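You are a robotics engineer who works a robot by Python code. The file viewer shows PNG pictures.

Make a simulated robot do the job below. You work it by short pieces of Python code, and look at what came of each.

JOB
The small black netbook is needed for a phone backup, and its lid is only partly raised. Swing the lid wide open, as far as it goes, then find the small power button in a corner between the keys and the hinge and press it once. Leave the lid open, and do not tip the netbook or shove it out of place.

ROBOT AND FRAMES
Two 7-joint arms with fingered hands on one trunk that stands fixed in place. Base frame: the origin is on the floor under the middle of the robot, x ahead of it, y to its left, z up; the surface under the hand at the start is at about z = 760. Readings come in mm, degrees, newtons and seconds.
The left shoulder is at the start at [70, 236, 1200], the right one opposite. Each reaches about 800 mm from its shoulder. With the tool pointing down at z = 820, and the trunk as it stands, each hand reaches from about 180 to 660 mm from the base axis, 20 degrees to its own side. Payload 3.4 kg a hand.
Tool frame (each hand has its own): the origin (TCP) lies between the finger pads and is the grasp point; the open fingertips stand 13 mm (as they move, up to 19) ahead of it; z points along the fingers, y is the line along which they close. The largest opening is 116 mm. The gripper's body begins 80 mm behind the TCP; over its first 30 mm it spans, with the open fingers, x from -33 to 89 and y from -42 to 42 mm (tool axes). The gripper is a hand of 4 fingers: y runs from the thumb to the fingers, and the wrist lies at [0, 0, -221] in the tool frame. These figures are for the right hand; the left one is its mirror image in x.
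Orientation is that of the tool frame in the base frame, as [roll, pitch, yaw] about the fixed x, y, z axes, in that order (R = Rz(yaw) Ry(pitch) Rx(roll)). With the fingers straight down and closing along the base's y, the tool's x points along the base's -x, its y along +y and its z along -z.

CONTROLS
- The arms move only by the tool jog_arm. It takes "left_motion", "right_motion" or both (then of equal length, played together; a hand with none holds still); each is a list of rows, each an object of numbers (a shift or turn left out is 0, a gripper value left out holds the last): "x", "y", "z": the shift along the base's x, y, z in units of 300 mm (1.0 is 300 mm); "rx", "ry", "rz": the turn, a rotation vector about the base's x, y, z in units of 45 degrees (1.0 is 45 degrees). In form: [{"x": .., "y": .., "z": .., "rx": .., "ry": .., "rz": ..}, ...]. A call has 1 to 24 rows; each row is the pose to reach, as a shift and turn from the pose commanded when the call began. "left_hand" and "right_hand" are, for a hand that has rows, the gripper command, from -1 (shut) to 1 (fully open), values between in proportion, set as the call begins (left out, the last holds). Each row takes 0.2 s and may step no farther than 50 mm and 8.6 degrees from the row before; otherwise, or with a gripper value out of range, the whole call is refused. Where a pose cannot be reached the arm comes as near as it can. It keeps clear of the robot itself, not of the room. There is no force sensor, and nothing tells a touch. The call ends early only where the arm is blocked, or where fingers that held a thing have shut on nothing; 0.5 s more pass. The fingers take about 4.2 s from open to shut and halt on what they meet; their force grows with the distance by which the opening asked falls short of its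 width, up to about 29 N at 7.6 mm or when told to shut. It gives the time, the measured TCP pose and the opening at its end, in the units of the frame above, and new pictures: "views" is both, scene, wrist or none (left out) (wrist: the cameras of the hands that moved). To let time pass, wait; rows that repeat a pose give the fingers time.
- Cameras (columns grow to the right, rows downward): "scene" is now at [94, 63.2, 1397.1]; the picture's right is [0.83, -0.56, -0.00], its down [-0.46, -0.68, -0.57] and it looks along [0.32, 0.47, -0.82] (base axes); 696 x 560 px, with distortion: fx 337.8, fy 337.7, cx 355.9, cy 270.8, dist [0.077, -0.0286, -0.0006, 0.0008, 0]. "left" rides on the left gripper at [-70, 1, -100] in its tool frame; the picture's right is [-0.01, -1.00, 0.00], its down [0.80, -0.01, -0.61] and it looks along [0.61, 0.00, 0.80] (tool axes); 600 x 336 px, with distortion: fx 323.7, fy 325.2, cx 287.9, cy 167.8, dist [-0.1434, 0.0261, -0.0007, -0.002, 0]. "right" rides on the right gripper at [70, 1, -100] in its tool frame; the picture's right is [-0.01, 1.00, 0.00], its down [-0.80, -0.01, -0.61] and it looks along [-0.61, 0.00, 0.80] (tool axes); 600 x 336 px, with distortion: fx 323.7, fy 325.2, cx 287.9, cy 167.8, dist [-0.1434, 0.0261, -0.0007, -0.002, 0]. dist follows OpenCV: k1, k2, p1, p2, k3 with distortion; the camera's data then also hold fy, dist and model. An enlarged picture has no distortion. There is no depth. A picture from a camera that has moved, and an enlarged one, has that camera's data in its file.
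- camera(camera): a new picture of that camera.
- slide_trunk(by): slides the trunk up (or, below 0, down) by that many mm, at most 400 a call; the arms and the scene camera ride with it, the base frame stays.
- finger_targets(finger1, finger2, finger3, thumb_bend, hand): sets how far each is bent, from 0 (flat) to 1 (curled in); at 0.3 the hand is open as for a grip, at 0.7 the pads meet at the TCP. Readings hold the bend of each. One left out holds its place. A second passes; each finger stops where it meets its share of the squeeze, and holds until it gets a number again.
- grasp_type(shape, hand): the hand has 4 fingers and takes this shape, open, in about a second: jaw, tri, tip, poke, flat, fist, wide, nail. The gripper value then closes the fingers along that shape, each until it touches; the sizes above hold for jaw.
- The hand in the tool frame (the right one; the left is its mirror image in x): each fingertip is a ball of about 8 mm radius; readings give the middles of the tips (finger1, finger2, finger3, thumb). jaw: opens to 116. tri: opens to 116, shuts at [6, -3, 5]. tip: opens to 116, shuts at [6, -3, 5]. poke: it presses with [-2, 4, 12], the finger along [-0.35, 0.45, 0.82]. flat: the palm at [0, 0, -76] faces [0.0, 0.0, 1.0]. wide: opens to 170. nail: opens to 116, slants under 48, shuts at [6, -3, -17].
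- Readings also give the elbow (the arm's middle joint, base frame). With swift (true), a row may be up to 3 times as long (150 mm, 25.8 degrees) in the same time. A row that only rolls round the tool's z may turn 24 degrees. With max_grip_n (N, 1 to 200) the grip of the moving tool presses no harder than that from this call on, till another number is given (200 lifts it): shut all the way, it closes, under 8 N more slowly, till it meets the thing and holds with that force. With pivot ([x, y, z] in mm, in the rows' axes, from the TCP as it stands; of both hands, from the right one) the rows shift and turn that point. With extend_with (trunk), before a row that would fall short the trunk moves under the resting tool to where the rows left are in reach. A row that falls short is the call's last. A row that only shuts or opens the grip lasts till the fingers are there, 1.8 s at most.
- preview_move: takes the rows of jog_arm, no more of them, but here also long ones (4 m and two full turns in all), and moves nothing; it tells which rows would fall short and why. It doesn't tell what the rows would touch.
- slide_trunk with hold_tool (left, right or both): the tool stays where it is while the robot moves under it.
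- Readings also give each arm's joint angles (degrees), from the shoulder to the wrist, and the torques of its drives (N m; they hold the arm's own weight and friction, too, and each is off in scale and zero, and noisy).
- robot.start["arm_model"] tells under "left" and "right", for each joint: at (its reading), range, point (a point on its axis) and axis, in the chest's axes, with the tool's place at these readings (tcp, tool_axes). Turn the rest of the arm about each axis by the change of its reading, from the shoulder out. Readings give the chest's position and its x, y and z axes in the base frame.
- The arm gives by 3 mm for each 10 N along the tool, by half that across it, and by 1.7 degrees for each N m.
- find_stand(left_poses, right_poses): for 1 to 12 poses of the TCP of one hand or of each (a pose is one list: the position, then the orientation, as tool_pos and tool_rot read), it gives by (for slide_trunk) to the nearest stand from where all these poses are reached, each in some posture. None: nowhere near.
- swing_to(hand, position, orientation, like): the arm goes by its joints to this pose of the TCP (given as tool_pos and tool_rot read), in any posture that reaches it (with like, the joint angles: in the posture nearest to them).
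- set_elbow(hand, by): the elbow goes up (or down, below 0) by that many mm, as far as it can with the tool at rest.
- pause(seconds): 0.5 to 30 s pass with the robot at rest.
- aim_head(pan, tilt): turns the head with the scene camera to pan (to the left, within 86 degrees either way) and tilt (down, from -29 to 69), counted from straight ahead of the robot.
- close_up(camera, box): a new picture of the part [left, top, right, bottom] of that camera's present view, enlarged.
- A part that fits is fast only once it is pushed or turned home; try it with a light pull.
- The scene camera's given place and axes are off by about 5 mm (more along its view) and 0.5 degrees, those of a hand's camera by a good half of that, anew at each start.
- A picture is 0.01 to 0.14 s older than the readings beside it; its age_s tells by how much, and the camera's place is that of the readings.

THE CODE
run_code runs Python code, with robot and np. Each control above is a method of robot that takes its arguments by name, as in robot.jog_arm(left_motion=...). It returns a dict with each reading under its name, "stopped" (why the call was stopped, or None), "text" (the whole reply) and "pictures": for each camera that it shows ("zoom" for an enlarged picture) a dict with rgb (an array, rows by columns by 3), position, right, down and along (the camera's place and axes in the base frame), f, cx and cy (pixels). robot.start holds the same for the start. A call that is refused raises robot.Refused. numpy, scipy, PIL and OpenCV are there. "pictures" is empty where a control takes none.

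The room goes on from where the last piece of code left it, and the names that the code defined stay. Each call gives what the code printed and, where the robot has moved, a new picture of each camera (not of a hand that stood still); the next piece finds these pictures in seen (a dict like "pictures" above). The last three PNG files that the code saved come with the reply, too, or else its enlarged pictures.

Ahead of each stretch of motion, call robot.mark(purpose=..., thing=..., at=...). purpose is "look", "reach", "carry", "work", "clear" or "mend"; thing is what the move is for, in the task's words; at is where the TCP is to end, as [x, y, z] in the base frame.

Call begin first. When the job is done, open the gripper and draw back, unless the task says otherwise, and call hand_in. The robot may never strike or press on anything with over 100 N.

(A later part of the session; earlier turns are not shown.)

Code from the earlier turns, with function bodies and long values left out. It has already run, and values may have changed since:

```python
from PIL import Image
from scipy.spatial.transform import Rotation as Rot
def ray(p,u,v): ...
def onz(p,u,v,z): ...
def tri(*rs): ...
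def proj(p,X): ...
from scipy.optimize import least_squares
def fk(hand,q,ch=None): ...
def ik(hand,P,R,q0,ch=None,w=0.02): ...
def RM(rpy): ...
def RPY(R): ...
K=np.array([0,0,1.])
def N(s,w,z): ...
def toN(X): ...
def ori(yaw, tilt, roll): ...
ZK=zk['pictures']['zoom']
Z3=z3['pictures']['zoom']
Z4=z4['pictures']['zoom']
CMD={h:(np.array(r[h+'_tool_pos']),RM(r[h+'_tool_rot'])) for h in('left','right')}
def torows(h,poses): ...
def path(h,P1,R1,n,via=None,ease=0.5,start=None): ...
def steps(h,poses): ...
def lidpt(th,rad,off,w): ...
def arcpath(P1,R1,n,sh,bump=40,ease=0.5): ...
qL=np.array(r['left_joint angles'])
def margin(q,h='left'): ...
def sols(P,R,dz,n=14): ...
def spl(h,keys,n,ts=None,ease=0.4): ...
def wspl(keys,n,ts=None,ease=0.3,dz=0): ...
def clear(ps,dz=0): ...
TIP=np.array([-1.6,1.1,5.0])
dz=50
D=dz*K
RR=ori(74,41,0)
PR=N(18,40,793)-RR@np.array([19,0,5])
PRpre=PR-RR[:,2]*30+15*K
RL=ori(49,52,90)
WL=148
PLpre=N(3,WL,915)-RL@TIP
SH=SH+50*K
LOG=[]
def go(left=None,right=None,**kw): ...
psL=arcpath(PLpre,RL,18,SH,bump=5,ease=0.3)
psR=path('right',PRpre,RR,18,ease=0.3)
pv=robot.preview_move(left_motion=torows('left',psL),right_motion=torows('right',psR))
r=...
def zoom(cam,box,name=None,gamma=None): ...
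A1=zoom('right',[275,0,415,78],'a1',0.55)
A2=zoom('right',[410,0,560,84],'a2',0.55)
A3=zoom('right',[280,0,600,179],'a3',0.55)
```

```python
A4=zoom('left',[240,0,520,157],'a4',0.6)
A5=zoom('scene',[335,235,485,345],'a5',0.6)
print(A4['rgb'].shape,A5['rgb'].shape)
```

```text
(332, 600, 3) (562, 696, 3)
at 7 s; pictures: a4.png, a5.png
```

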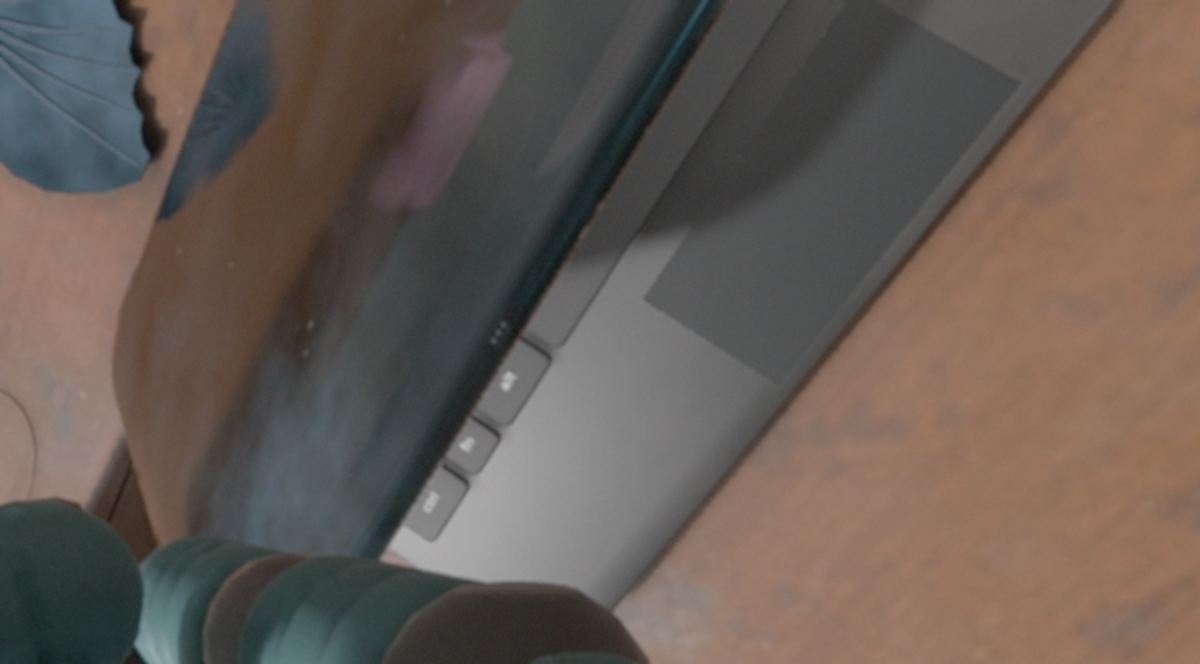

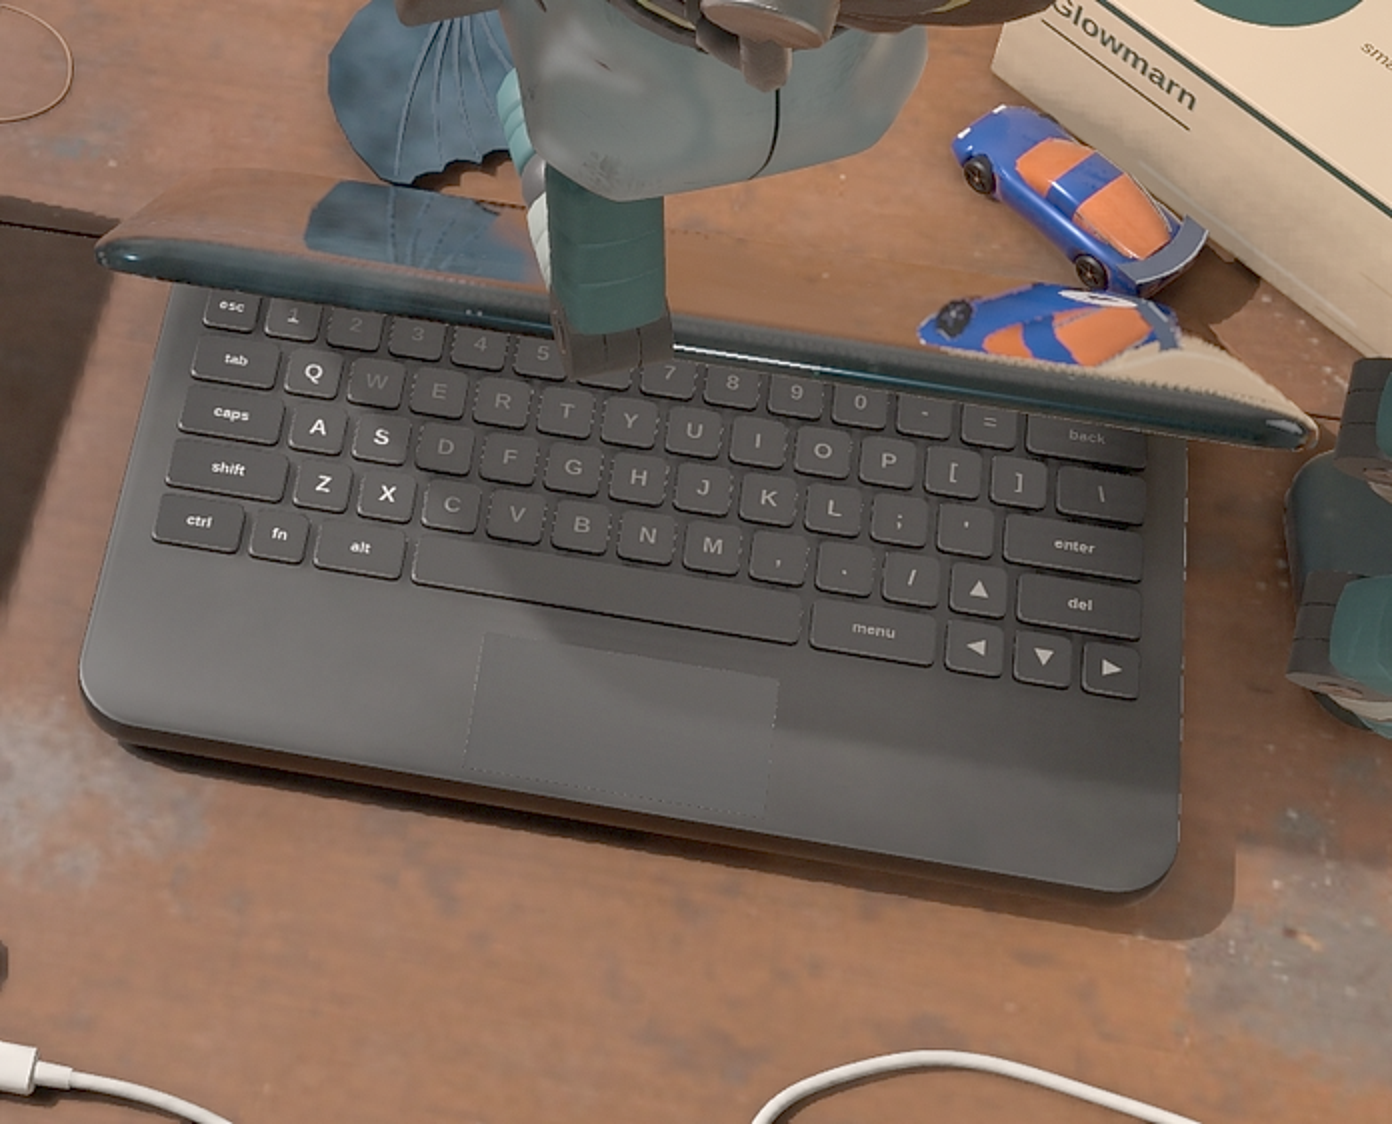

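```python
OBS=[]
def add(p,cam,view,sc,d):
    for k,(u,v) in d.items():OBS.append((p,cam,view,k,(u+.5)/sc-.5,(v+.5)/sc-.5))
add(A5,'scene','s2',2,dict(rarrow=(1111,668),down=(1043,657),left=(977,648),up=(979,590),menu=(873,631),dl=(1079,603),enter=(1074,545),ctrl=(199,521),fn=(279,534),alt=(360,547),Q=(313,373),M=(712,546),P=(888,461),L=(834,508),X=(387,494),esc=(231,307),tpBL=(485,633),tpBR=(779,680),tpFL=(464,769),tpFR=(764,819)))
add(A1,'right','r2',2,dict(rarrow=(286,281),down=(420,267),left=(555,247),up=(547,362),menu=(764,217),dl=(350,391),enter=(363,493),M=(1068,297),P=(702,547),L=(817,434),tpBR=(975,49)))
add(A2,'right','r2',2,dict(ctrl=(872,135),fn=(738,154),alt=(602,171),Q=(560,430),X=(516,275),esc=(647,489),tpBL=(425,79)))
add(A4,'left','l2',2,dict(ctrl=(431,502),fn=(467,445),alt=(508,382),tpBL=(644,298),tpFL=(778,385),tpFR=(1021,83)))
add(ZK,'right','r1',1,dict(rarrow=(225,233),down=(289,185),left=(350,131),up=(384,181),menu=(456,42),dl=(288,262),enter=(329,305),L=(573,116),P=(552,212)))
add(Z3,'scene','s1',1,dict(rarrow=(350,473),down=(284,463),left=(218,454),up=(219,397),menu=(117,438),dl=(318,412),enter=(312,355),P=(129,276),L=(77,321)))
add(Z4,'scene','s1',1,dict(ctrl=(252,341),fn=(316,350),alt=(379,361),Q=(342,226),X=(401,320)))
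def adj(p,c,v=np.zeros(6)):
    A=np.array([p['right'],p['down'],p['along']]).T;d=c+v
    A2_=A@Rot.from_rotvec(np.radians(d[3:])).as_matrix()
    q=dict(p);q.update(position=np.array(p['position'])+A@d[:3],right=A2_[:,0],down=A2_[:,1],along=A2_[:,2]);return q
def bundle():
    global CAL,VW,PT
    names=sorted({o[3] for o in OBS});views=sorted({o[2] for o in OBS});cams=['scene','left','right']
    X0=[tri(*[ray(o[0],o[4],o[5]) for o in OBS if o[3]==n])[0] for n in names]
    def un(x):
        c=dict(zip(cams,x[:18].reshape(3,6)));v=dict(zip(views,x[18:18+6*len(views)].reshape(-1,6)))
        return c,v,dict(zip(names,x[18+6*len(views):-2].reshape(-1,3))),x[-2:]
    def f(x):
        c,v,P,zz=un(x);res=[]
        for p,cam,vw,k,u,w in OBS:
            q=adj(p,c[cam],v[vw]);res+=list((proj(q,P[k])[0]-[u,w])/p['f']/0.0008)
        for k in cams:res+=list(c[k]/([5,5,8,.5,.5,.5] if k=='scene' else [2.5,2.5,4,.3,.3,.3]))
        for k in views:res+=list(v[k]/[.8,.8,.8,.1,.1,.1])
        for k in names:
            if k.startswith('tp'):res.append((P[k][2]-zz[1])/.3)
            elif not k.startswith('_'):res.append((P[k][2]-zz[0])/.3)
        return np.array(res)
    s=least_squares(f,np.r_[np.zeros(18+6*len(views)),np.ravel(X0),785,783])
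    CAL,VW,PT,zz=un(s.x);cov=np.linalg.inv(s.jac.T@s.jac)
    print('rms',np.sqrt(np.mean(s.fun[:2*len(OBS)]**2)),'z keys, pad',zz,'+-',np.sqrt(np.diag(cov))[-2:])
    for k in CAL:print(k,np.round(CAL[k],2).tolist())
bundle()
for k in PT:print(k,PT[k],toN(PT[k]))
d=PT['ctrl']-PT['rarrow'];print('yaw',np.degrees(np.arctan2(d[1],d[0]))-90)
```

```text
rms 0.3775875659998969 z keys, pad [778.  776.2] +- [3.6 3.6]
scene [-1.81, -2.7, -0.95, 0.05, -0.18, 0.02]
left [0.28, -0.34, 0.82, 0.21, -0.04, 0.21]
right [-1.63, 0.34, 3.39, -0.05, 0.06, -0.47]
L [461.7 327.6 778.1] [ 94.3  84.7 778.1]
M [429.9 336.4 778. ] [ 78.3 113.5 778. ]
P [482.4 331.1 778. ] [111.3  72.4 778. ]
Q [378.  434.9 778.1] [112.2 219.6 778.1]
X [372.  394.1 778. ] [ 78.8 195.3 778. ]
alt [357.1 385.2 778.1] [ 62.  199.7 778.1]
ctrl [328.4 414.1 778. ] [ 62.6 240.4 778. ]
dl [493.6 272.7 778. ] [ 77.5  23.4 778. ]
down [476.2 267.  778. ] [ 61.2  31.8 778. ]
enter [503.8 285.8 778. ] [ 94.   25.3 778. ]
esc [372.4 464.1 778. ] [129.1 244.  778. ]
fn [342.7 399.9 778.1] [ 62.4 220.2 778.1]
left [464.6 277.8 778. ] [ 60.8  47.7 778. ]
menu [446.7 295.2 778. ] [ 60.7  72.7 778. ]
rarrow [487.1 255.2 778.1] [ 60.4  15.8 778.1]
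tpBL [369.  348.9 776.2] [ 44.5 165.7 776.2]
tpBR [419.7 298.6 776.2] [ 44.1  94.3 776.2]
tpFL [342.2 322.6 776.2] [  6.9 166.4 776.2]
tpFR [392.6 272.1 776.2] [  6.3  95.  776.2]
up [475.6 289.5 778.1] [ 76.9  48.  778.1]
yaw 44.962339359294134
at 7 s; pictures: none, as the robot has not moved
```

```python
yaw=np.radians(45.0);B=np.array([np.cos(yaw),np.sin(yaw),0]);W=np.array([-np.sin(yaw),np.cos(yaw),0])
def line(p,cam,vw,u,v,sc=2):
    o,d=ray(adj(p,CAL[cam],VW.get(vw,np.zeros(6))),(u+.5)/sc-.5,(v+.5)/sc-.5);o=toN(o);d=np.array([d@B,d@W,d[2]]);return o,d
def atz(l,z):o,d=l;return o+d*(z-o[2])/d[2]
def atw(l,w):o,d=l;return o+d*(w-o[1])/d[1]
def ats(l,s):o,d=l;return o+d*(s-o[0])/d[0]
for nm,l in {'sc1':line(A5,'scene','s2',1000,410),'sc2':line(A5,'scene','s2',300,298),'l1':line(A4,'left','l2',722,5),'l2':line(A4,'left','l2',600,210),'l3':line(A4,'left','l2',385,555),'r_in':line(A3,'right','r2',800,392),'r_out':line(A3,'right','r2',800,428),'r_out2':line(A3,'right','r2',560,460)}.items():
    print(nm,l[0],atz(l,890),atz(l,900),atz(l,910))
print('back',[atz(line(A4,'left','l2',*uv),z) for uv in[(238,0),(150,240)] for z in(780,790)])
print('back scene',[atz(line(A5,'scene','s2',*uv),z) for uv in[(340,181),(1040,283)] for z in(780,790)])
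print('hinge',atz(line(A2,'right','r2',640,590),776),atw(line(A2,'right','r2',630,632),258),atz(line(A3,'right','r2',50,410),776))
print('lid left side',[atw(line(A3,'right','r2',*uv),260) for uv in[(740,349),(900,346),(1000,342),(1190,338)]])
print('lid left side L',[atw(line(A4,'left','l2',*uv),260) for uv in[(113,380),(130,450),(160,540)]])
print('base sides',atz(line(A5,'scene','s2',1186,600),774),atz(line(A5,'scene','s2',130,450),774),atz(line(A4,'left','l2',900,270),770))
```

```text
sc1 [-351.4  160.1 1449.2] [ 50.9  65.1 890. ] [ 43.7  66.8 900. ] [ 36.5  68.5 910. ]
sc2 [-351.4  160.1 1449.2] [ 52.4 216.5 890. ] [ 45.1 215.5 900. ] [ 37.9 214.5 910. ]
l1 [  24.9   82.5 1089.4] [ 50.1  98.9 890. ] [ 48.8  98.  900. ] [ 47.6  97.2 910. ]
l2 [  24.9   82.5 1089.4] [ 49.5 128.3 890. ] [ 48.3 126.  900. ] [ 47.1 123.7 910. ]
l3 [  24.9   82.5 1089.4] [ 49.7 198.4 890. ] [ 48.5 192.6 900. ] [ 47.2 186.7 910. ]
r_in [-131.1  -20.2 1024.6] [ 51.3 162.4 890. ] [ 37.7 148.9 900. ] [ 24.2 135.3 910. ]
r_out [-131.1  -20.2 1024.6] [ 65.6 171.4 890. ] [ 51.  157.2 900. ] [ 36.4 142.9 910. ]
r_out2 [-131.1  -20.2 1024.6] [ 65.5 113.1 890. ] [ 50.9 103.2 900. ] [ 36.3  93.3 910. ]
back [array([168.6, 156.1, 780. ]), array([164. , 153.7, 790. ]), array([168.6, 221.5, 780. ]), array([164., 217., 790.])]
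back scene [array([172. , 223.7, 780. ]), array([164.2, 222.7, 790. ]), array([172.5,  38.1, 780. ]), array([164.6,  39.9, 790. ])]
hinge [155.7 261.3 776. ] [159.1 258.  783. ] [155.1   1.7 776. ]
lid left side [array([159.7, 260. , 786.8]), array([111.3, 260. , 833.5]), array([ 88.4, 260. , 854.7]), array([ 56., 260., 886.])]
lid left side L [array([159.5, 260. , 790.3]), array([135.6, 260. , 816.1]), array([107.7, 260. , 842.7])]
base sides [ 85.8  -2.3 774. ] [ 80.8 262.7 774. ] [  0.1 134.4 770. ]
at 7 s; pictures: none, as the robot has not moved
```

```python
HS,HZ=161.,783.;TH0=45.8
LP=np.array([lidpt(TH0,a,0,w) for a in np.linspace(0,159,30) for w in np.linspace(-2,262,60)])
HPR=[((sx*19,sy*y,z),rad) for sx in(-1,1) for sy in(-1,1) for y,z,rad in[(8,5,8),(28,-15,11),(48,-40,15),(35,-80,15)]]+[((70,0,-105),32),((0,0,-120),48),((0,0,-170),45)]
def clearR(ps):return min(np.linalg.norm(LP-(P+R@np.array(c,float)),axis=1).min()-rad for P,R in ps for c,rad in HPR)
PR=N(21,42,784)-RR@np.array([19,0,5]);PRpre=PR-RR[:,2]*30
PLpre=N(15,WL,905)-RL@TIP
psL=arcpath(PLpre,RL,9,SH,bump=-2,ease=0.5);psR=path('right',PRpre,RR,9,via=N(-30,10,870),ease=0.5)
print(steps('left',psL),steps('right',psR),clear(psL),clearR(psR+[(PR,RR)]))
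print([toN(p[0]).round().tolist() for p in psL])
pv=robot.preview_move(left_motion=torows('left',psL+[(lidpt(TH0,147,15,WL)-RL@TIP,RL)]),right_motion=torows('right',psR+[(PR-8*K,RR)]));print(pv['text'])
if 'fall short' not in pv['text'] and clear(psL)>12 and clearR(psR)>12:
    robot.mark(purpose='reach',thing='netbook lid and base',at=[float(v) for v in PLpre])
    r=go(psL,psR)
```

```text
(np.float64(13.736415736156202), np.float64(3.9506218709851195)) (np.float64(22.082194707295397), np.float64(5.032535072951765)) 21.03194399331962 24.815736859686893
[[47.0, 155.0, 988.0], [47.0, 153.0, 977.0], [46.0, 150.0, 964.0], [43.0, 149.0, 951.0], [38.0, 147.0, 938.0], [31.0, 147.0, 927.0], [24.0, 147.0, 918.0], [16.0, 148.0, 911.0], [10.0, 149.0, 907.0]]
every row is in reach
left fingertips at the last pose, as now bent (base frame): [[388.0, 318.0, 904.0], [359.0, 342.0, 904.0], [349.0, 330.0, 884.0], [383.0, 339.0, 877.0]]
right fingertips at the last pose, as now bent (base frame): [[427.0, 248.0, 776.0], [435.0, 275.0, 801.0], [462.0, 268.0, 801.0], [447.0, 242.0, 776.0]]
stopped None t 9.3 chest [2.4, 2.0, 1249.3]
left [354.7 313.7 908.4] N [  8.1 151.3 908.4] err [-3.  -0.1  1.2] [-0.2 -0.2 -0. ]
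   q [77.5, 54.6, -128.8, 135.9, -163.6, 107.8, -34.3] tq [7.44, 0.39, 3.72, 2.41, -0.38, 0.44, 0.04]
   tips [[-19.3, 13.2, -19.7], [18.9, 13.0, -20.9], [19.5, -12.8, -21.4], [-1.1, -0.3, 5.9]]
right [439.3 236.  823.6] N [ 12.9  36.6 823.6] err [ 0.5 -1.3  0.7] [-0.2  0.1  0.2]
   q [70.1, -12.5, -119.1, 58.4, -102.1, 18.6, 99.1] tq [11.03, -2.03, 4.05, -0.34, -0.11, -0.61, -0.08]
   tips [[18.9, 8.4, 3.2], [-19.2, 6.3, 4.1], [-19.8, -7.1, 4.7], [19.0, -4.8, 3.9]]
at 9 s; pictures: scene, right, left
```

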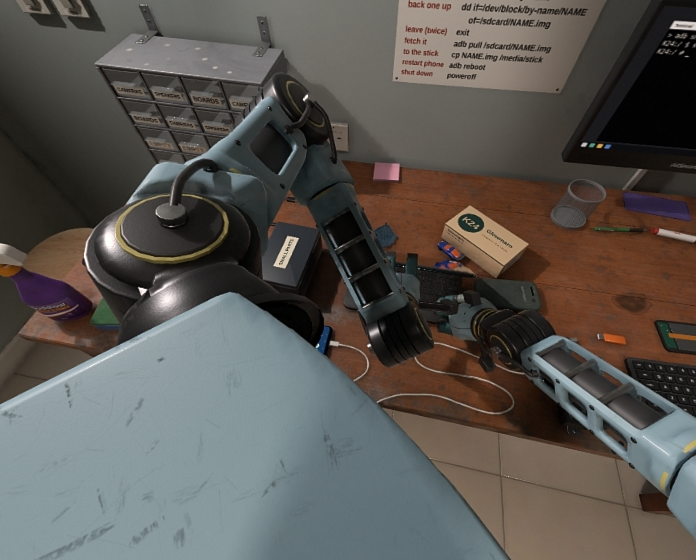

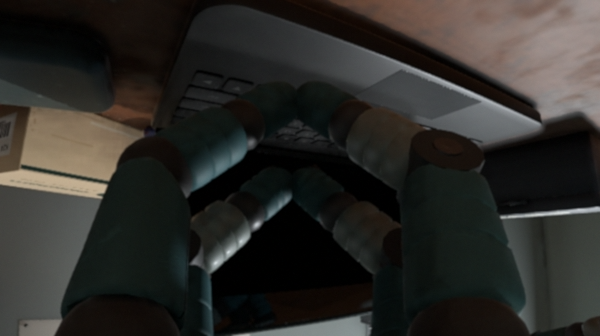

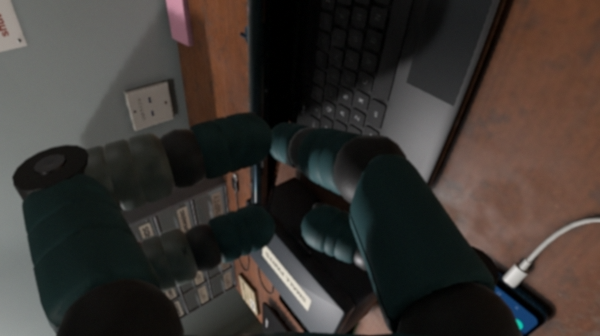

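```python
M2=dict(seen)
B1=zoom('right',[160,45,270,107],'b1',0.55)
B2=zoom('right',[345,55,505,145],'b2',0.6)
B3=zoom('left',[225,0,495,151],'b3',0.55)
```

```text
at 9 s; pictures: b1.png, b2.png, b3.png
```

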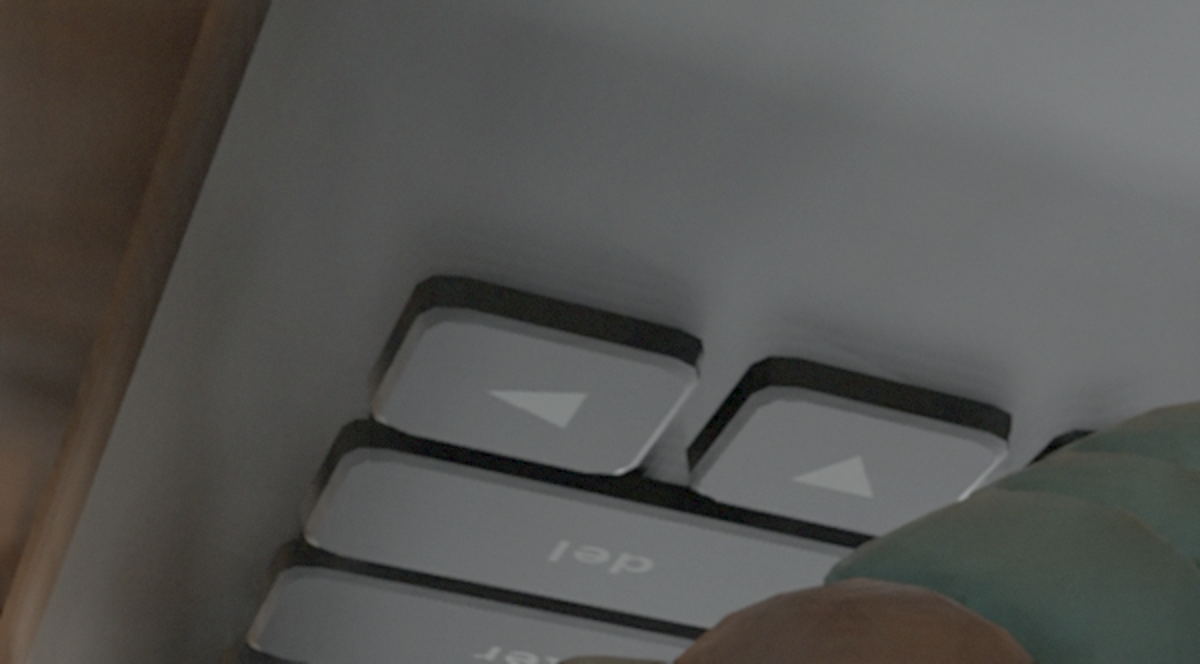

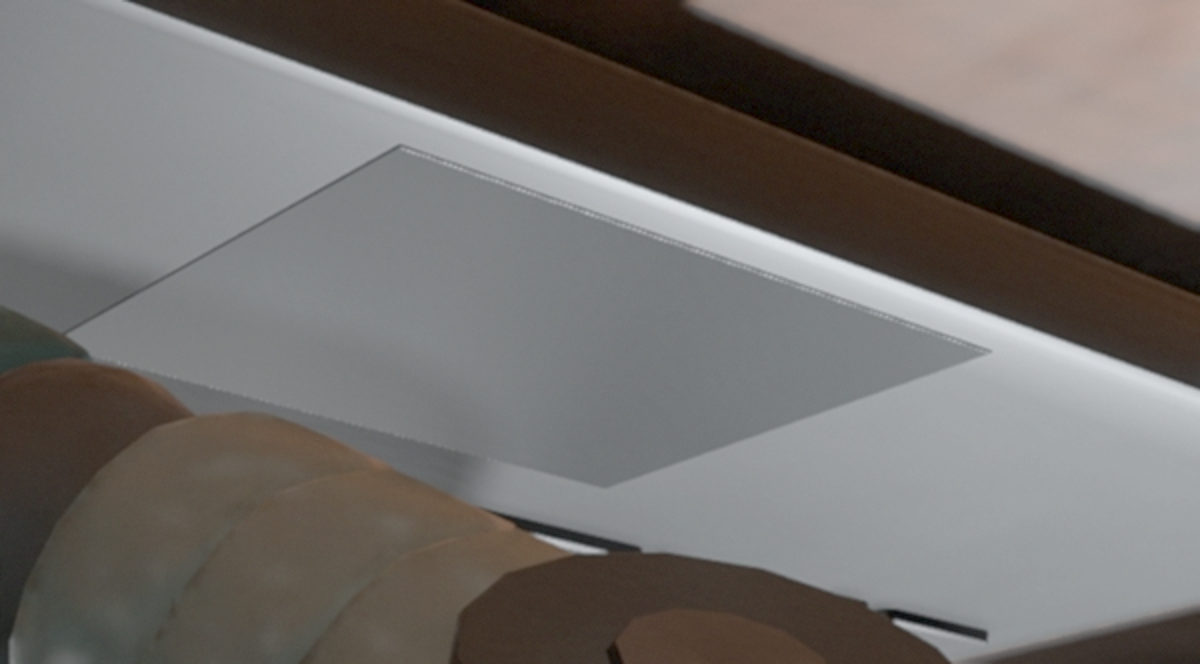

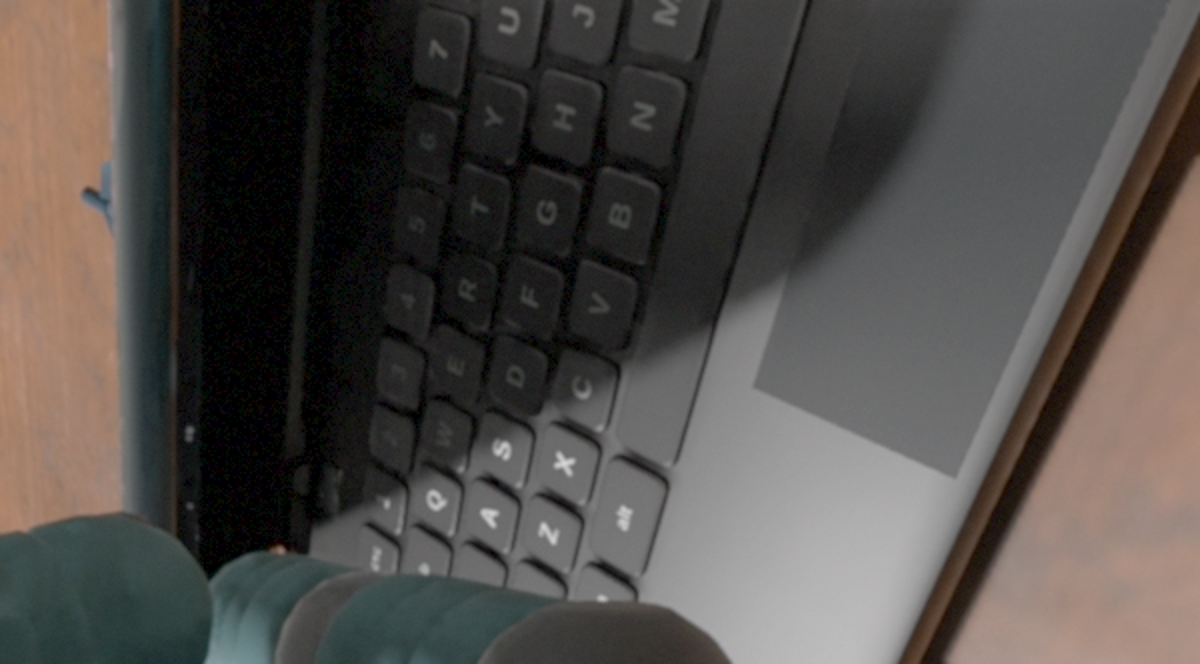

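```python
add(B1,'right','r3',2,dict(rarrow=(545,404),down=(842,478),dl=(601,559)))
add(B2,'right','r3',2,dict(tpFR=(401,147),tpFL=(992,352),tpBL=(607,488)))
add(B3,'left','l3',2,dict(tpBL=(753,386),tpFL=(956,478),alt=(624,518),X=(564,464),Q=(436,499),M=(667,11),esc=(376,558)))
bundle()
for k in('tpFR','tpBL','rarrow','esc'):print(k,toN(PT[k]))
LS={'sc1':line(A5,'scene','s2',1000,410),'sc2':line(A5,'scene','s2',300,298),'l2':line(A4,'left','l2',600,210),'r_in':line(A3,'right','r2',800,392),'r_out':line(A3,'right','r2',800,428),'l3out':line(B3,'left','l3',117,330),'l3in':line(B3,'left','l3',178,330)}
for nm,l in LS.items():print(nm,l[0],atz(l,890),atz(l,900))
print('back',[atz(line(A4,'left','l2',*uv),z) for uv in[(238,0),(150,240)] for z in(780,790)])
print('lid left side',[atw(line(A3,'right','r2',*uv),260) for uv in[(740,349),(900,346),(1000,342),(1190,338)]])
for h in('left','right'):
    P=np.array(r[h+'_tool_pos']);R=RM(r[h+'_tool_rot']);T=P+np.array(r[h+'_fingertips'])@R.T
    print(h,[toN(t) for t in T],proj(adj(M2[h],CAL[h]),T).tolist())
```

```text
rms 0.4157855773980984 z keys, pad [776.4 774.5] +- [1.7 1.7]
scene [-1.55, -2.62, -5.32, 0.07, -0.32, 0.11]
left [-0.68, 0.44, -1.17, 0.17, -0.01, 0.14]
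right [-2.19, -0.11, 2.14, -0.08, -0.02, -0.39]
tpFR [  5.6  95.3 774.5]
tpBL [ 43.6 167.3 774.6]
rarrow [ 60.6  16.6 776.4]
esc [128.3 247.1 776.4]
sc1 [-353.8  159.3 1452.9] [ 50.7  65.4 890. ] [ 43.5  67.1 900. ]
sc2 [-353.8  159.3 1452.9] [ 52.4 217.7 890. ] [ 45.2 216.7 900. ]
l2 [  25.1   82.5 1091.5] [ 50.1 128.9 890. ] [ 48.8 126.5 900. ]
r_in [-132.3  -20.2 1024.5] [ 50.7 162.5 890. ] [ 37.1 148.9 900. ]
r_out [-132.3  -20.2 1024.5] [ 65.  171.5 890. ] [ 50.3 157.2 900. ]
l3out [-65.1  74.8 972.3] [ 66.5 140.4 890. ] [ 50.5 132.4 900. ]
l3in [-65.1  74.8 972.3] [ 53.1 135.5 890. ] [ 38.7 128.2 900. ]
back [array([169.9, 156.8, 780. ]), array([165.3, 154.4, 790. ]), array([169.8, 222.8, 780. ]), array([165.2, 218.3, 790. ])]
lid left side [array([159.2, 260. , 786.9]), array([110.7, 260. , 833.6]), array([ 87.8, 260. , 854.9]), array([ 55.3, 260. , 886.2])]
left [array([  2. , 131.7, 931. ]), array([ -1.7, 169.7, 931.4]), array([-18. , 169.1, 911.4]), array([ 12.6, 150.5, 904.5])] [[248.08444337898575, 142.37698096528757], [255.68883434330874, 232.6274694435564], [325.9941940020897, 234.76458910520756], [291.83295276670646, 146.1562331476267]]
right [array([ -1.8,  38. , 808.8]), array([ 24.9,  50.4, 833.1]), array([ 32.2,  39.1, 833. ]), array([  4.9,  26.6, 808.2])] [[310.18721675441503, 108.36463214200649], [301.67548036128693, 190.50664659318969], [269.574153499457, 190.58699637070515], [271.80359876171593, 107.1427825893355]]
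at 9 s; pictures: none, as the robot has not moved
```

```python
TIP=np.array([-1.1,-0.3,5.9]);RT=np.array([19,1.5,3.7])
def force(h,r,r0):
    q=np.array(r[h+'_joint angles']);p,R,pts,ax=fk(h,q,np.array(r['chest position']))
    J=np.array([np.cross(a,(p-c)/1000) for a,c in zip(ax,pts)])
    dt=np.array(r[h+'_joint torques'])-np.array(r0[h+'_joint torques']);wt=np.array([1,1,1.5,1.5,3,3,3])
    return np.linalg.lstsq(J*wt[:,None],dt*wt,rcond=None)[0]
def tipsN(r,h):
    P=np.array(r[h+'_tool_pos']);R=RM(r[h+'_tool_rot']);return np.array([toN(t) for t in P+np.array(r[h+'_fingertips'])@R.T])
rH=r
psR=[(N(*a)-RR@RT,RR) for a in[(7,35,804),(14,39,798),(20,42,792),(22,43,787),(22,43,784),(22,43,781),(22,43,779)]]
psL=path('left',lidpt(TH0,146.5,16.5,WL)-RL@TIP,RL,7,via=lidpt(TH0,168,21,WL)-RL@TIP)
robot.mark(purpose='reach',thing='netbook lid (left finger), base steadied by the right hand',at=[float(v) for v in psL[-1][0]])
r=go(psL,psR)
print('F',force('right',r,rH),force('left',r,rH));print(tipsN(r,'right'),tipsN(r,'left'))
```

```text
stopped None t 11.3 chest [2.9, 1.8, 1249.6]
left [377.9 336.5 881.2] N [ 40.6 151.  881.2] err [-2.9  0.2  0.8] [-0.1 -0.  -0. ]
   q [80.7, 54.4, -134.0, 128.8, -164.0, 99.1, -33.7] tq [7.74, 1.21, 3.69, 2.36, -0.44, 0.48, 0.0]
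   tips [[-19.3, 13.2, -19.7], [18.9, 13.0, -20.9], [19.5, -12.8, -21.4], [-1.1, -0.3, 5.9]]
right [445.5 256.8 800.1] N [ 32.   46.9 800.1] err [-0.4 -1.2  5.8] [-0.   0.2 -0.1]
   q [60.5, -19.8, -113.5, 40.1, -88.9, 20.8, 75.5] tq [9.45, -2.53, 2.04, -0.52, -0.18, -0.01, -0.1]
   tips [[19.0, 6.7, 3.5], [-19.8, 5.0, 2.7], [-18.6, -4.4, 2.7], [17.6, -1.5, 1.6]]
F [ 0.8  3.1 -7.4] [0.2 0.6 0.2]
[[ 18.2  47.  785. ]
 [ 44.3  59.3 811. ]
 [ 48.   50.6 810.2]
 [ 22.   39.7 787.4]] [[ 34.6 131.3 903.8]
 [ 30.9 169.3 904.3]
 [ 14.5 168.8 884.3]
 [ 45.1 150.2 877.3]]
at 11 s; pictures: scene, right, left
```

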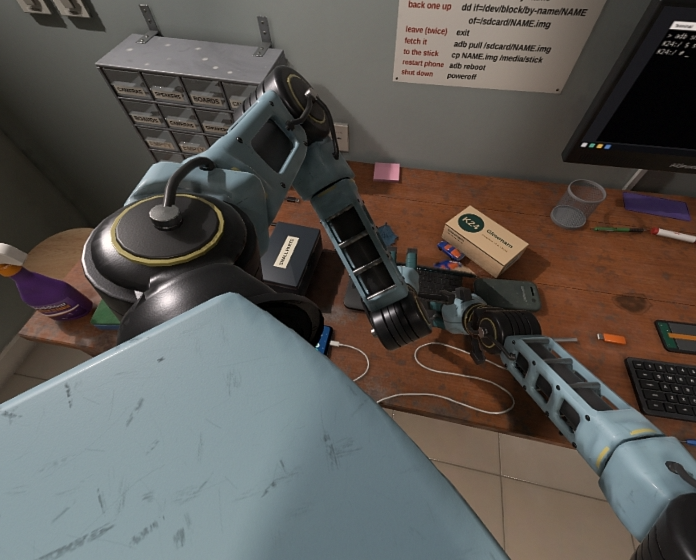

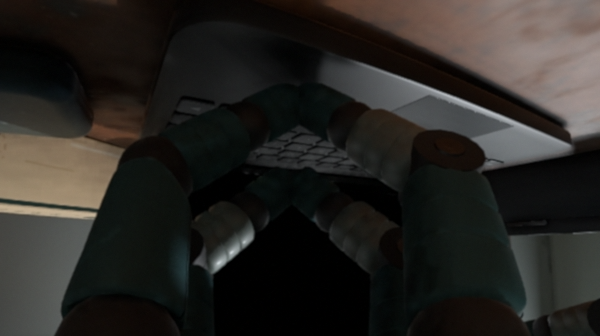

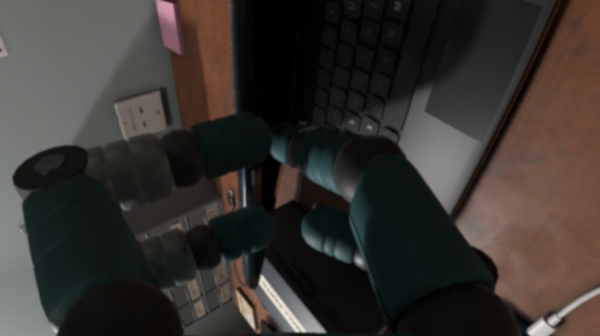

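```python
rC=r
C0=zoom('right',[380,70,580,182])
def RLth(th):return ori(49,52-(th-TH0)*0.07,90)
def lp(th,rad=146.5,off=12):
    R=RLth(th);return (lidpt(th,rad,off,WL)-R@TIP,R)
ths=[46,48.5,52,56.5,62,68,74,80,86,92,97,100]
ps=[lp(t,145.5) for t in ths]
pv=robot.preview_move(left_motion=torows('left',ps+[lp(t) for t in(115,130,145,160)]));print(pv['text'])
if 'fall short' not in pv['text']:
    robot.mark(purpose='work',thing='swing the netbook lid open',at=[float(v) for v in ps[-1][0]])
    r=go(ps,views='both')
    print('F',force('right',r,rH));print(tipsN(r,'left'))
    C1=zoom('right',[380,70,580,182])
    Image.fromarray(np.vstack([C0['rgb'],C1['rgb']])).save('c.png')
    Image.fromarray(robot.camera(camera='right')['pictures']['right']['rgb']).save('r.png')
```

```text
every row is in reach
left fingertips at the last pose, as now bent (base frame): [[566.0, 495.0, 873.0], [537.0, 519.0, 874.0], [524.0, 505.0, 856.0], [558.0, 513.0, 845.0]]
stopped None t 14.4 chest [2.6, 1.9, 1249.6]
left [469.3 424.6 933.8] N [167.5 148.7 933.8] err [-1.8 -2.   1.3] [-0.2 -0.2  0.2]
   q [93.0, 71.7, -126.5, 119.7, -155.7, 78.6, -60.4] tq [7.68, 0.45, 5.25, 0.45, -0.86, 0.35, 0.06]
   tips [[-19.3, 13.2, -19.7], [18.9, 13.0, -20.9], [19.5, -12.8, -21.4], [-0.8, 2.9, 5.2]]
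right [445.4 256.9 800.4] N [ 32.   47.  800.4] err [-0.5 -1.1  6.1] [ 0.1  0.2 -0.2]
   q [60.5, -19.8, -113.5, 40.1, -88.8, 20.8, 75.5] tq [8.77, -1.8, 1.61, -0.78, -0.23, 0.32, -0.09]
   tips [[18.8, 6.1, 3.4], [-19.8, 5.0, 2.7], [-19.3, -5.6, 4.1], [18.4, -3.0, 3.5]]
F [ 0.6  2.4 -8.8]
[[163.  129.1 956.9]
 [159.2 167.2 957.3]
 [141.7 166.4 938.4]
 [173.4 148.3 932.5]]
at 14 s; pictures: scene, left, c.png, r.png
```

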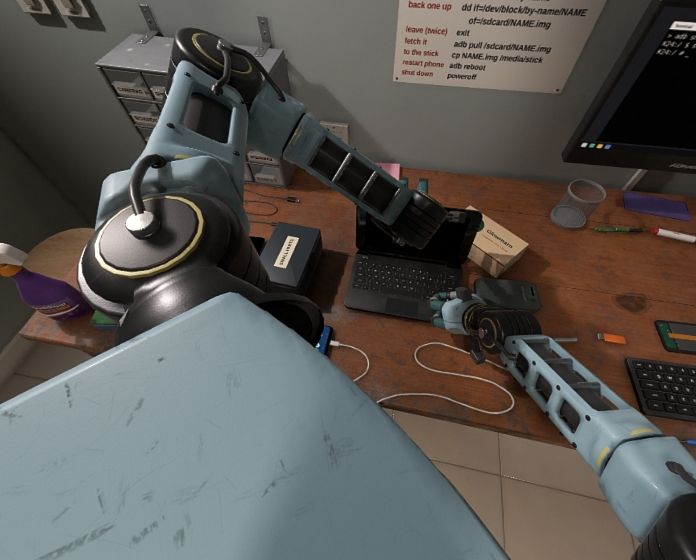

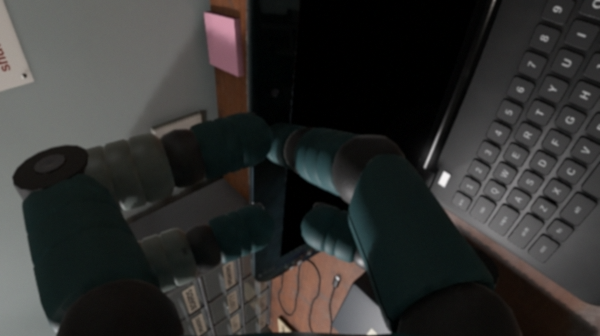

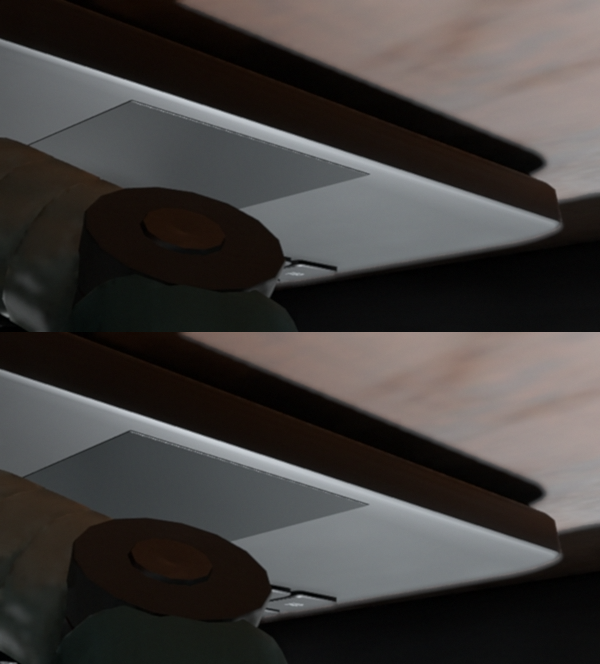

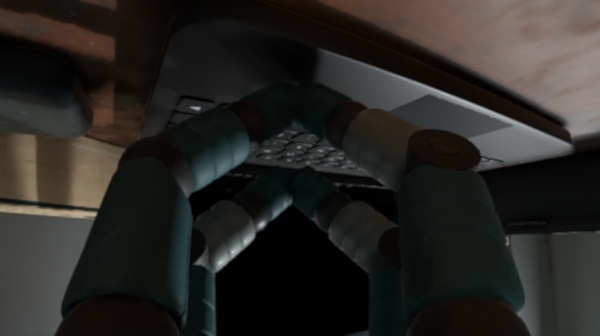

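```python
r100=r
D1=zoom('left',[400,150,520,217],'d1',0.8)
D2=zoom('left',[200,60,360,150],'d2',0.5)
D3=zoom('scene',[330,190,510,335],'d3',0.6)
```

```text
at 14 s; pictures: d1.png, d2.png, d3.png
```

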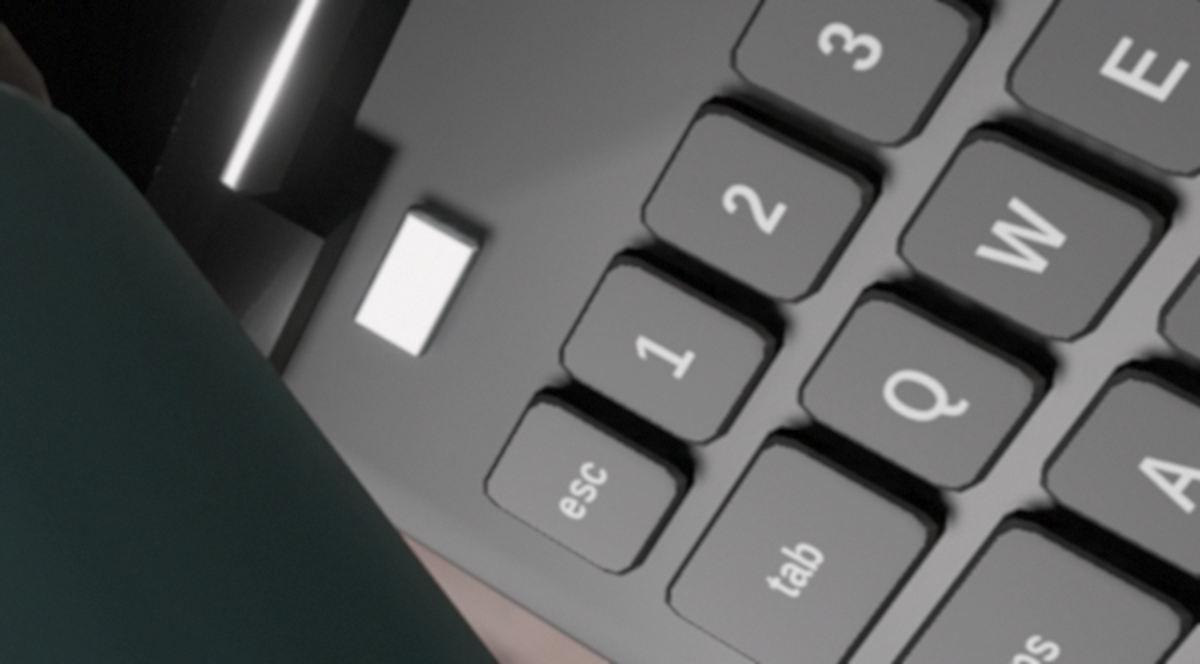

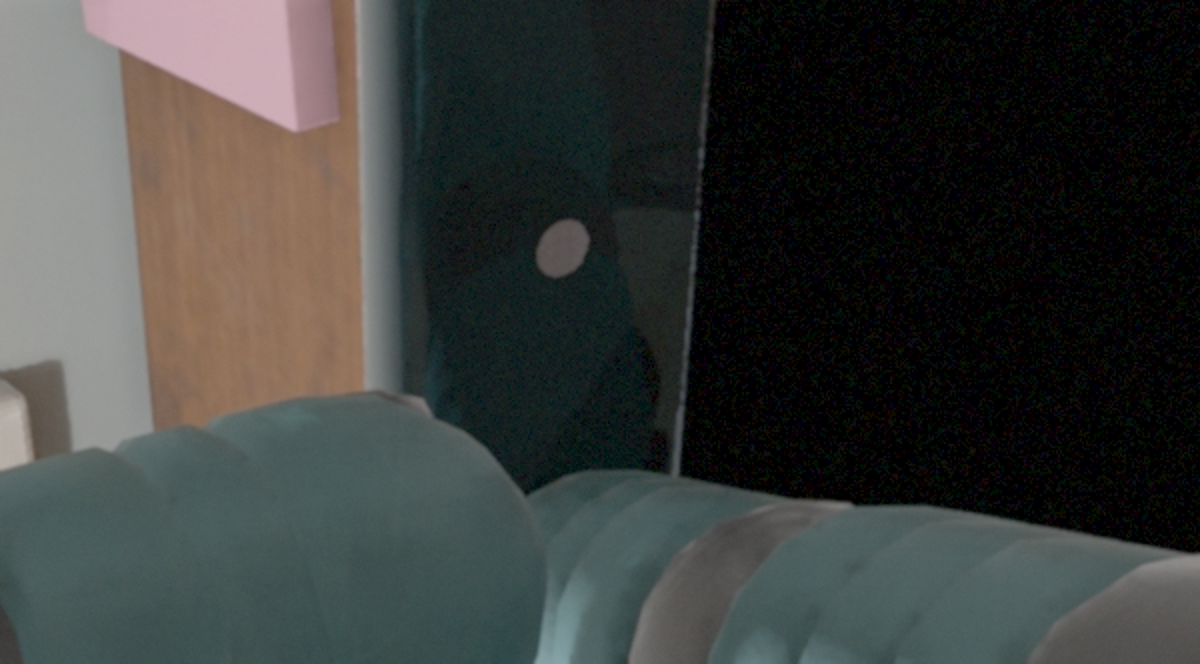

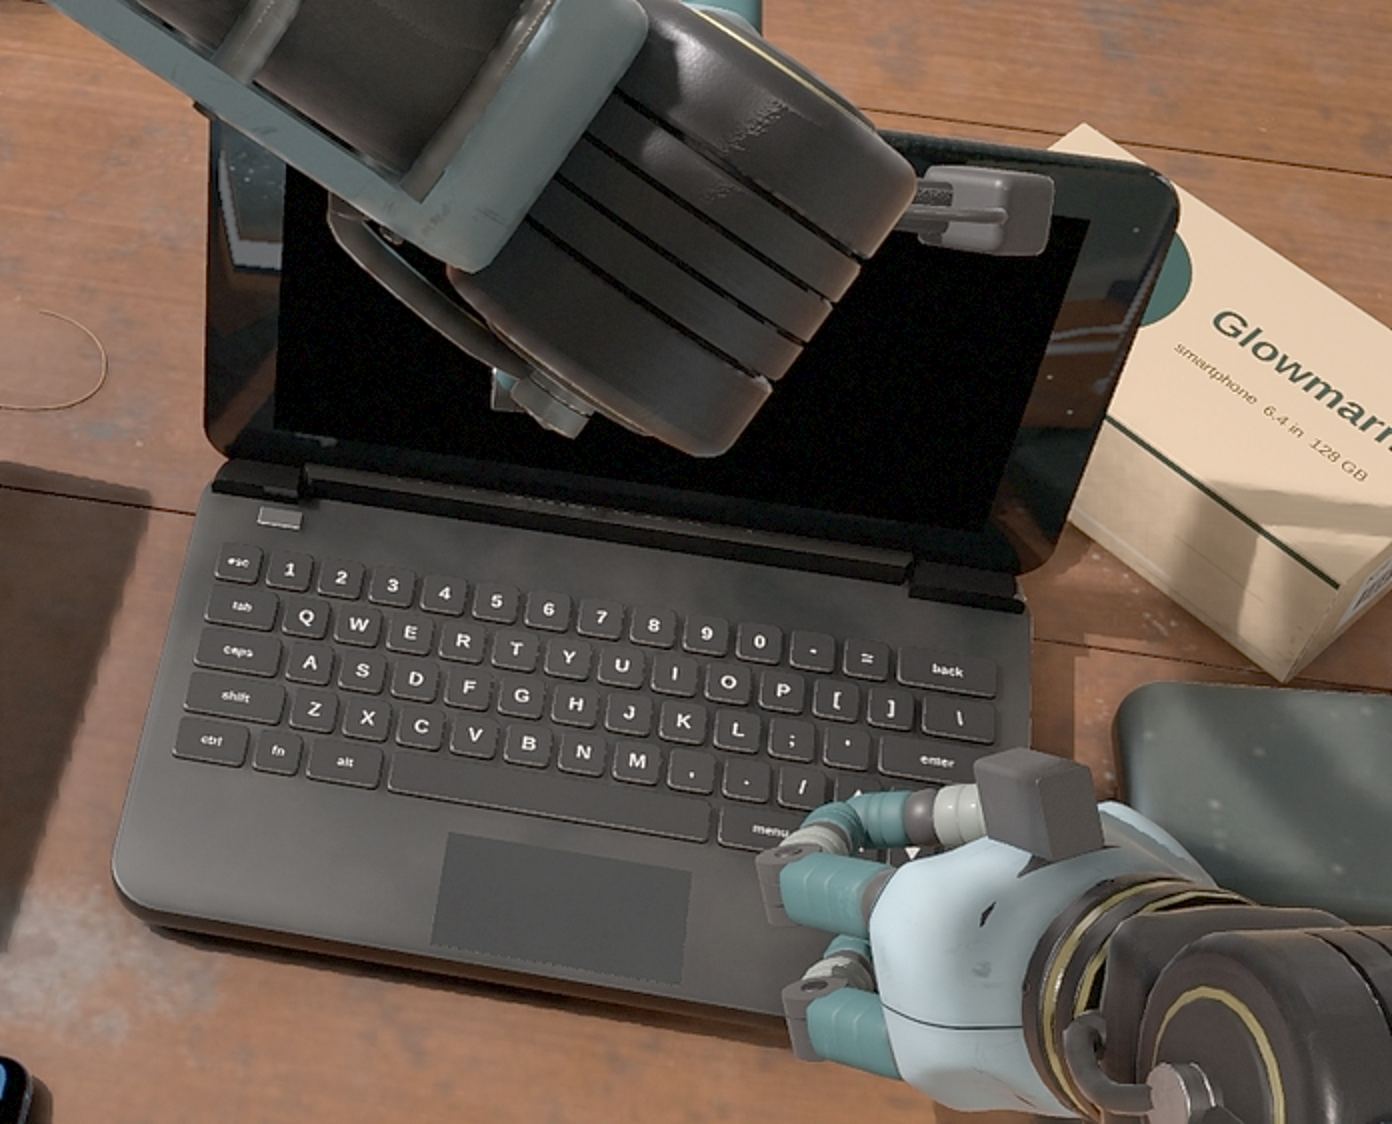

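```python
add(D1,'left','l4',2,dict(esc=(583,490),Q=(922,398),_btn=(416,283)))
add(D3,'scene','s4',2,dict(esc=(238,562),Q=(306,617),_btn=(280,515),ctrl=(211,741),alt=(345,762),M=(637,761),enter=(936,761),tpBL=(448,833),tpBR=(691,871),tpFL=(431,944),tpFR=(681,984)))
bundle()
print('btn',PT['_btn'],toN(PT['_btn']),'esc',toN(PT['esc']))
print([atz(line(D1,'left','l4',*uv),776.4) for uv in[(413,210),(478,246),(418,357),(355,320),(590,300)]])
print('hinge block foot',atz(line(D1,'left','l4',320,305),774.5),'top',atz(line(D1,'left','l4',325,240),781))
print('webcam',atw(line(D2,'left','l4',562,248),131.3))
for nm,l in {'edgeL':line(D2,'left','l4',360,200),'scr':line(D2,'left','l4',697,200),'edgeS':line(D3,'scene','s4',1000,139)}.items():print(nm,ats(l,180),ats(l,190))
print('right side',[atw(line(D3,'scene','s4',*uv),0) for uv in[(1178,215),(1120,385),(1060,548)]])
print('left side',[atw(line(D3,'scene','s4',*uv),263) for uv in[(209,130),(205,420)]])
```

```text
rms 0.40451209348327494 z keys, pad [776.4 774.5] +- [1.7 1.7]
scene [-1.61, -2.9, -5.07, 0.04, -0.31, 0.13]
left [-0.64, 0.27, -0.96, 0.15, -0.03, 0.13]
right [-2.15, -0.14, 2.33, -0.07, -0.02, -0.38]
btn [393.8 473.3 776.4] [148.6 236.5 776.4] esc [128.3 247.  776.4]
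[array([151.6, 229.8, 776.4]), array([145.5, 229.8, 776.4]), array([145.5, 243.6, 776.4]), array([151.8, 243.5, 776.4]), array([135.5, 229.1, 776.4])]
hinge block foot [155.6 245.5 774.5] top [156.1 234.1 781. ]
webcam [184.4 131.3 930.3]
edgeL [180.  122.3 946.3] [190.  128.4 939.1]
scr [180.  128.3 925. ] [190.  135.1 915.2]
edgeS [180.   50.2 948.1] [190.   48.2 938.7]
right side [array([174.3,   0. , 934.6]), array([161.5,   0. , 878.9]), array([151.6,   0. , 814.4])]
left side [array([168.6, 263. , 924.2]), array([158.5, 263. , 807.5])]
at 14 s; pictures: none, as the robot has not moved
```

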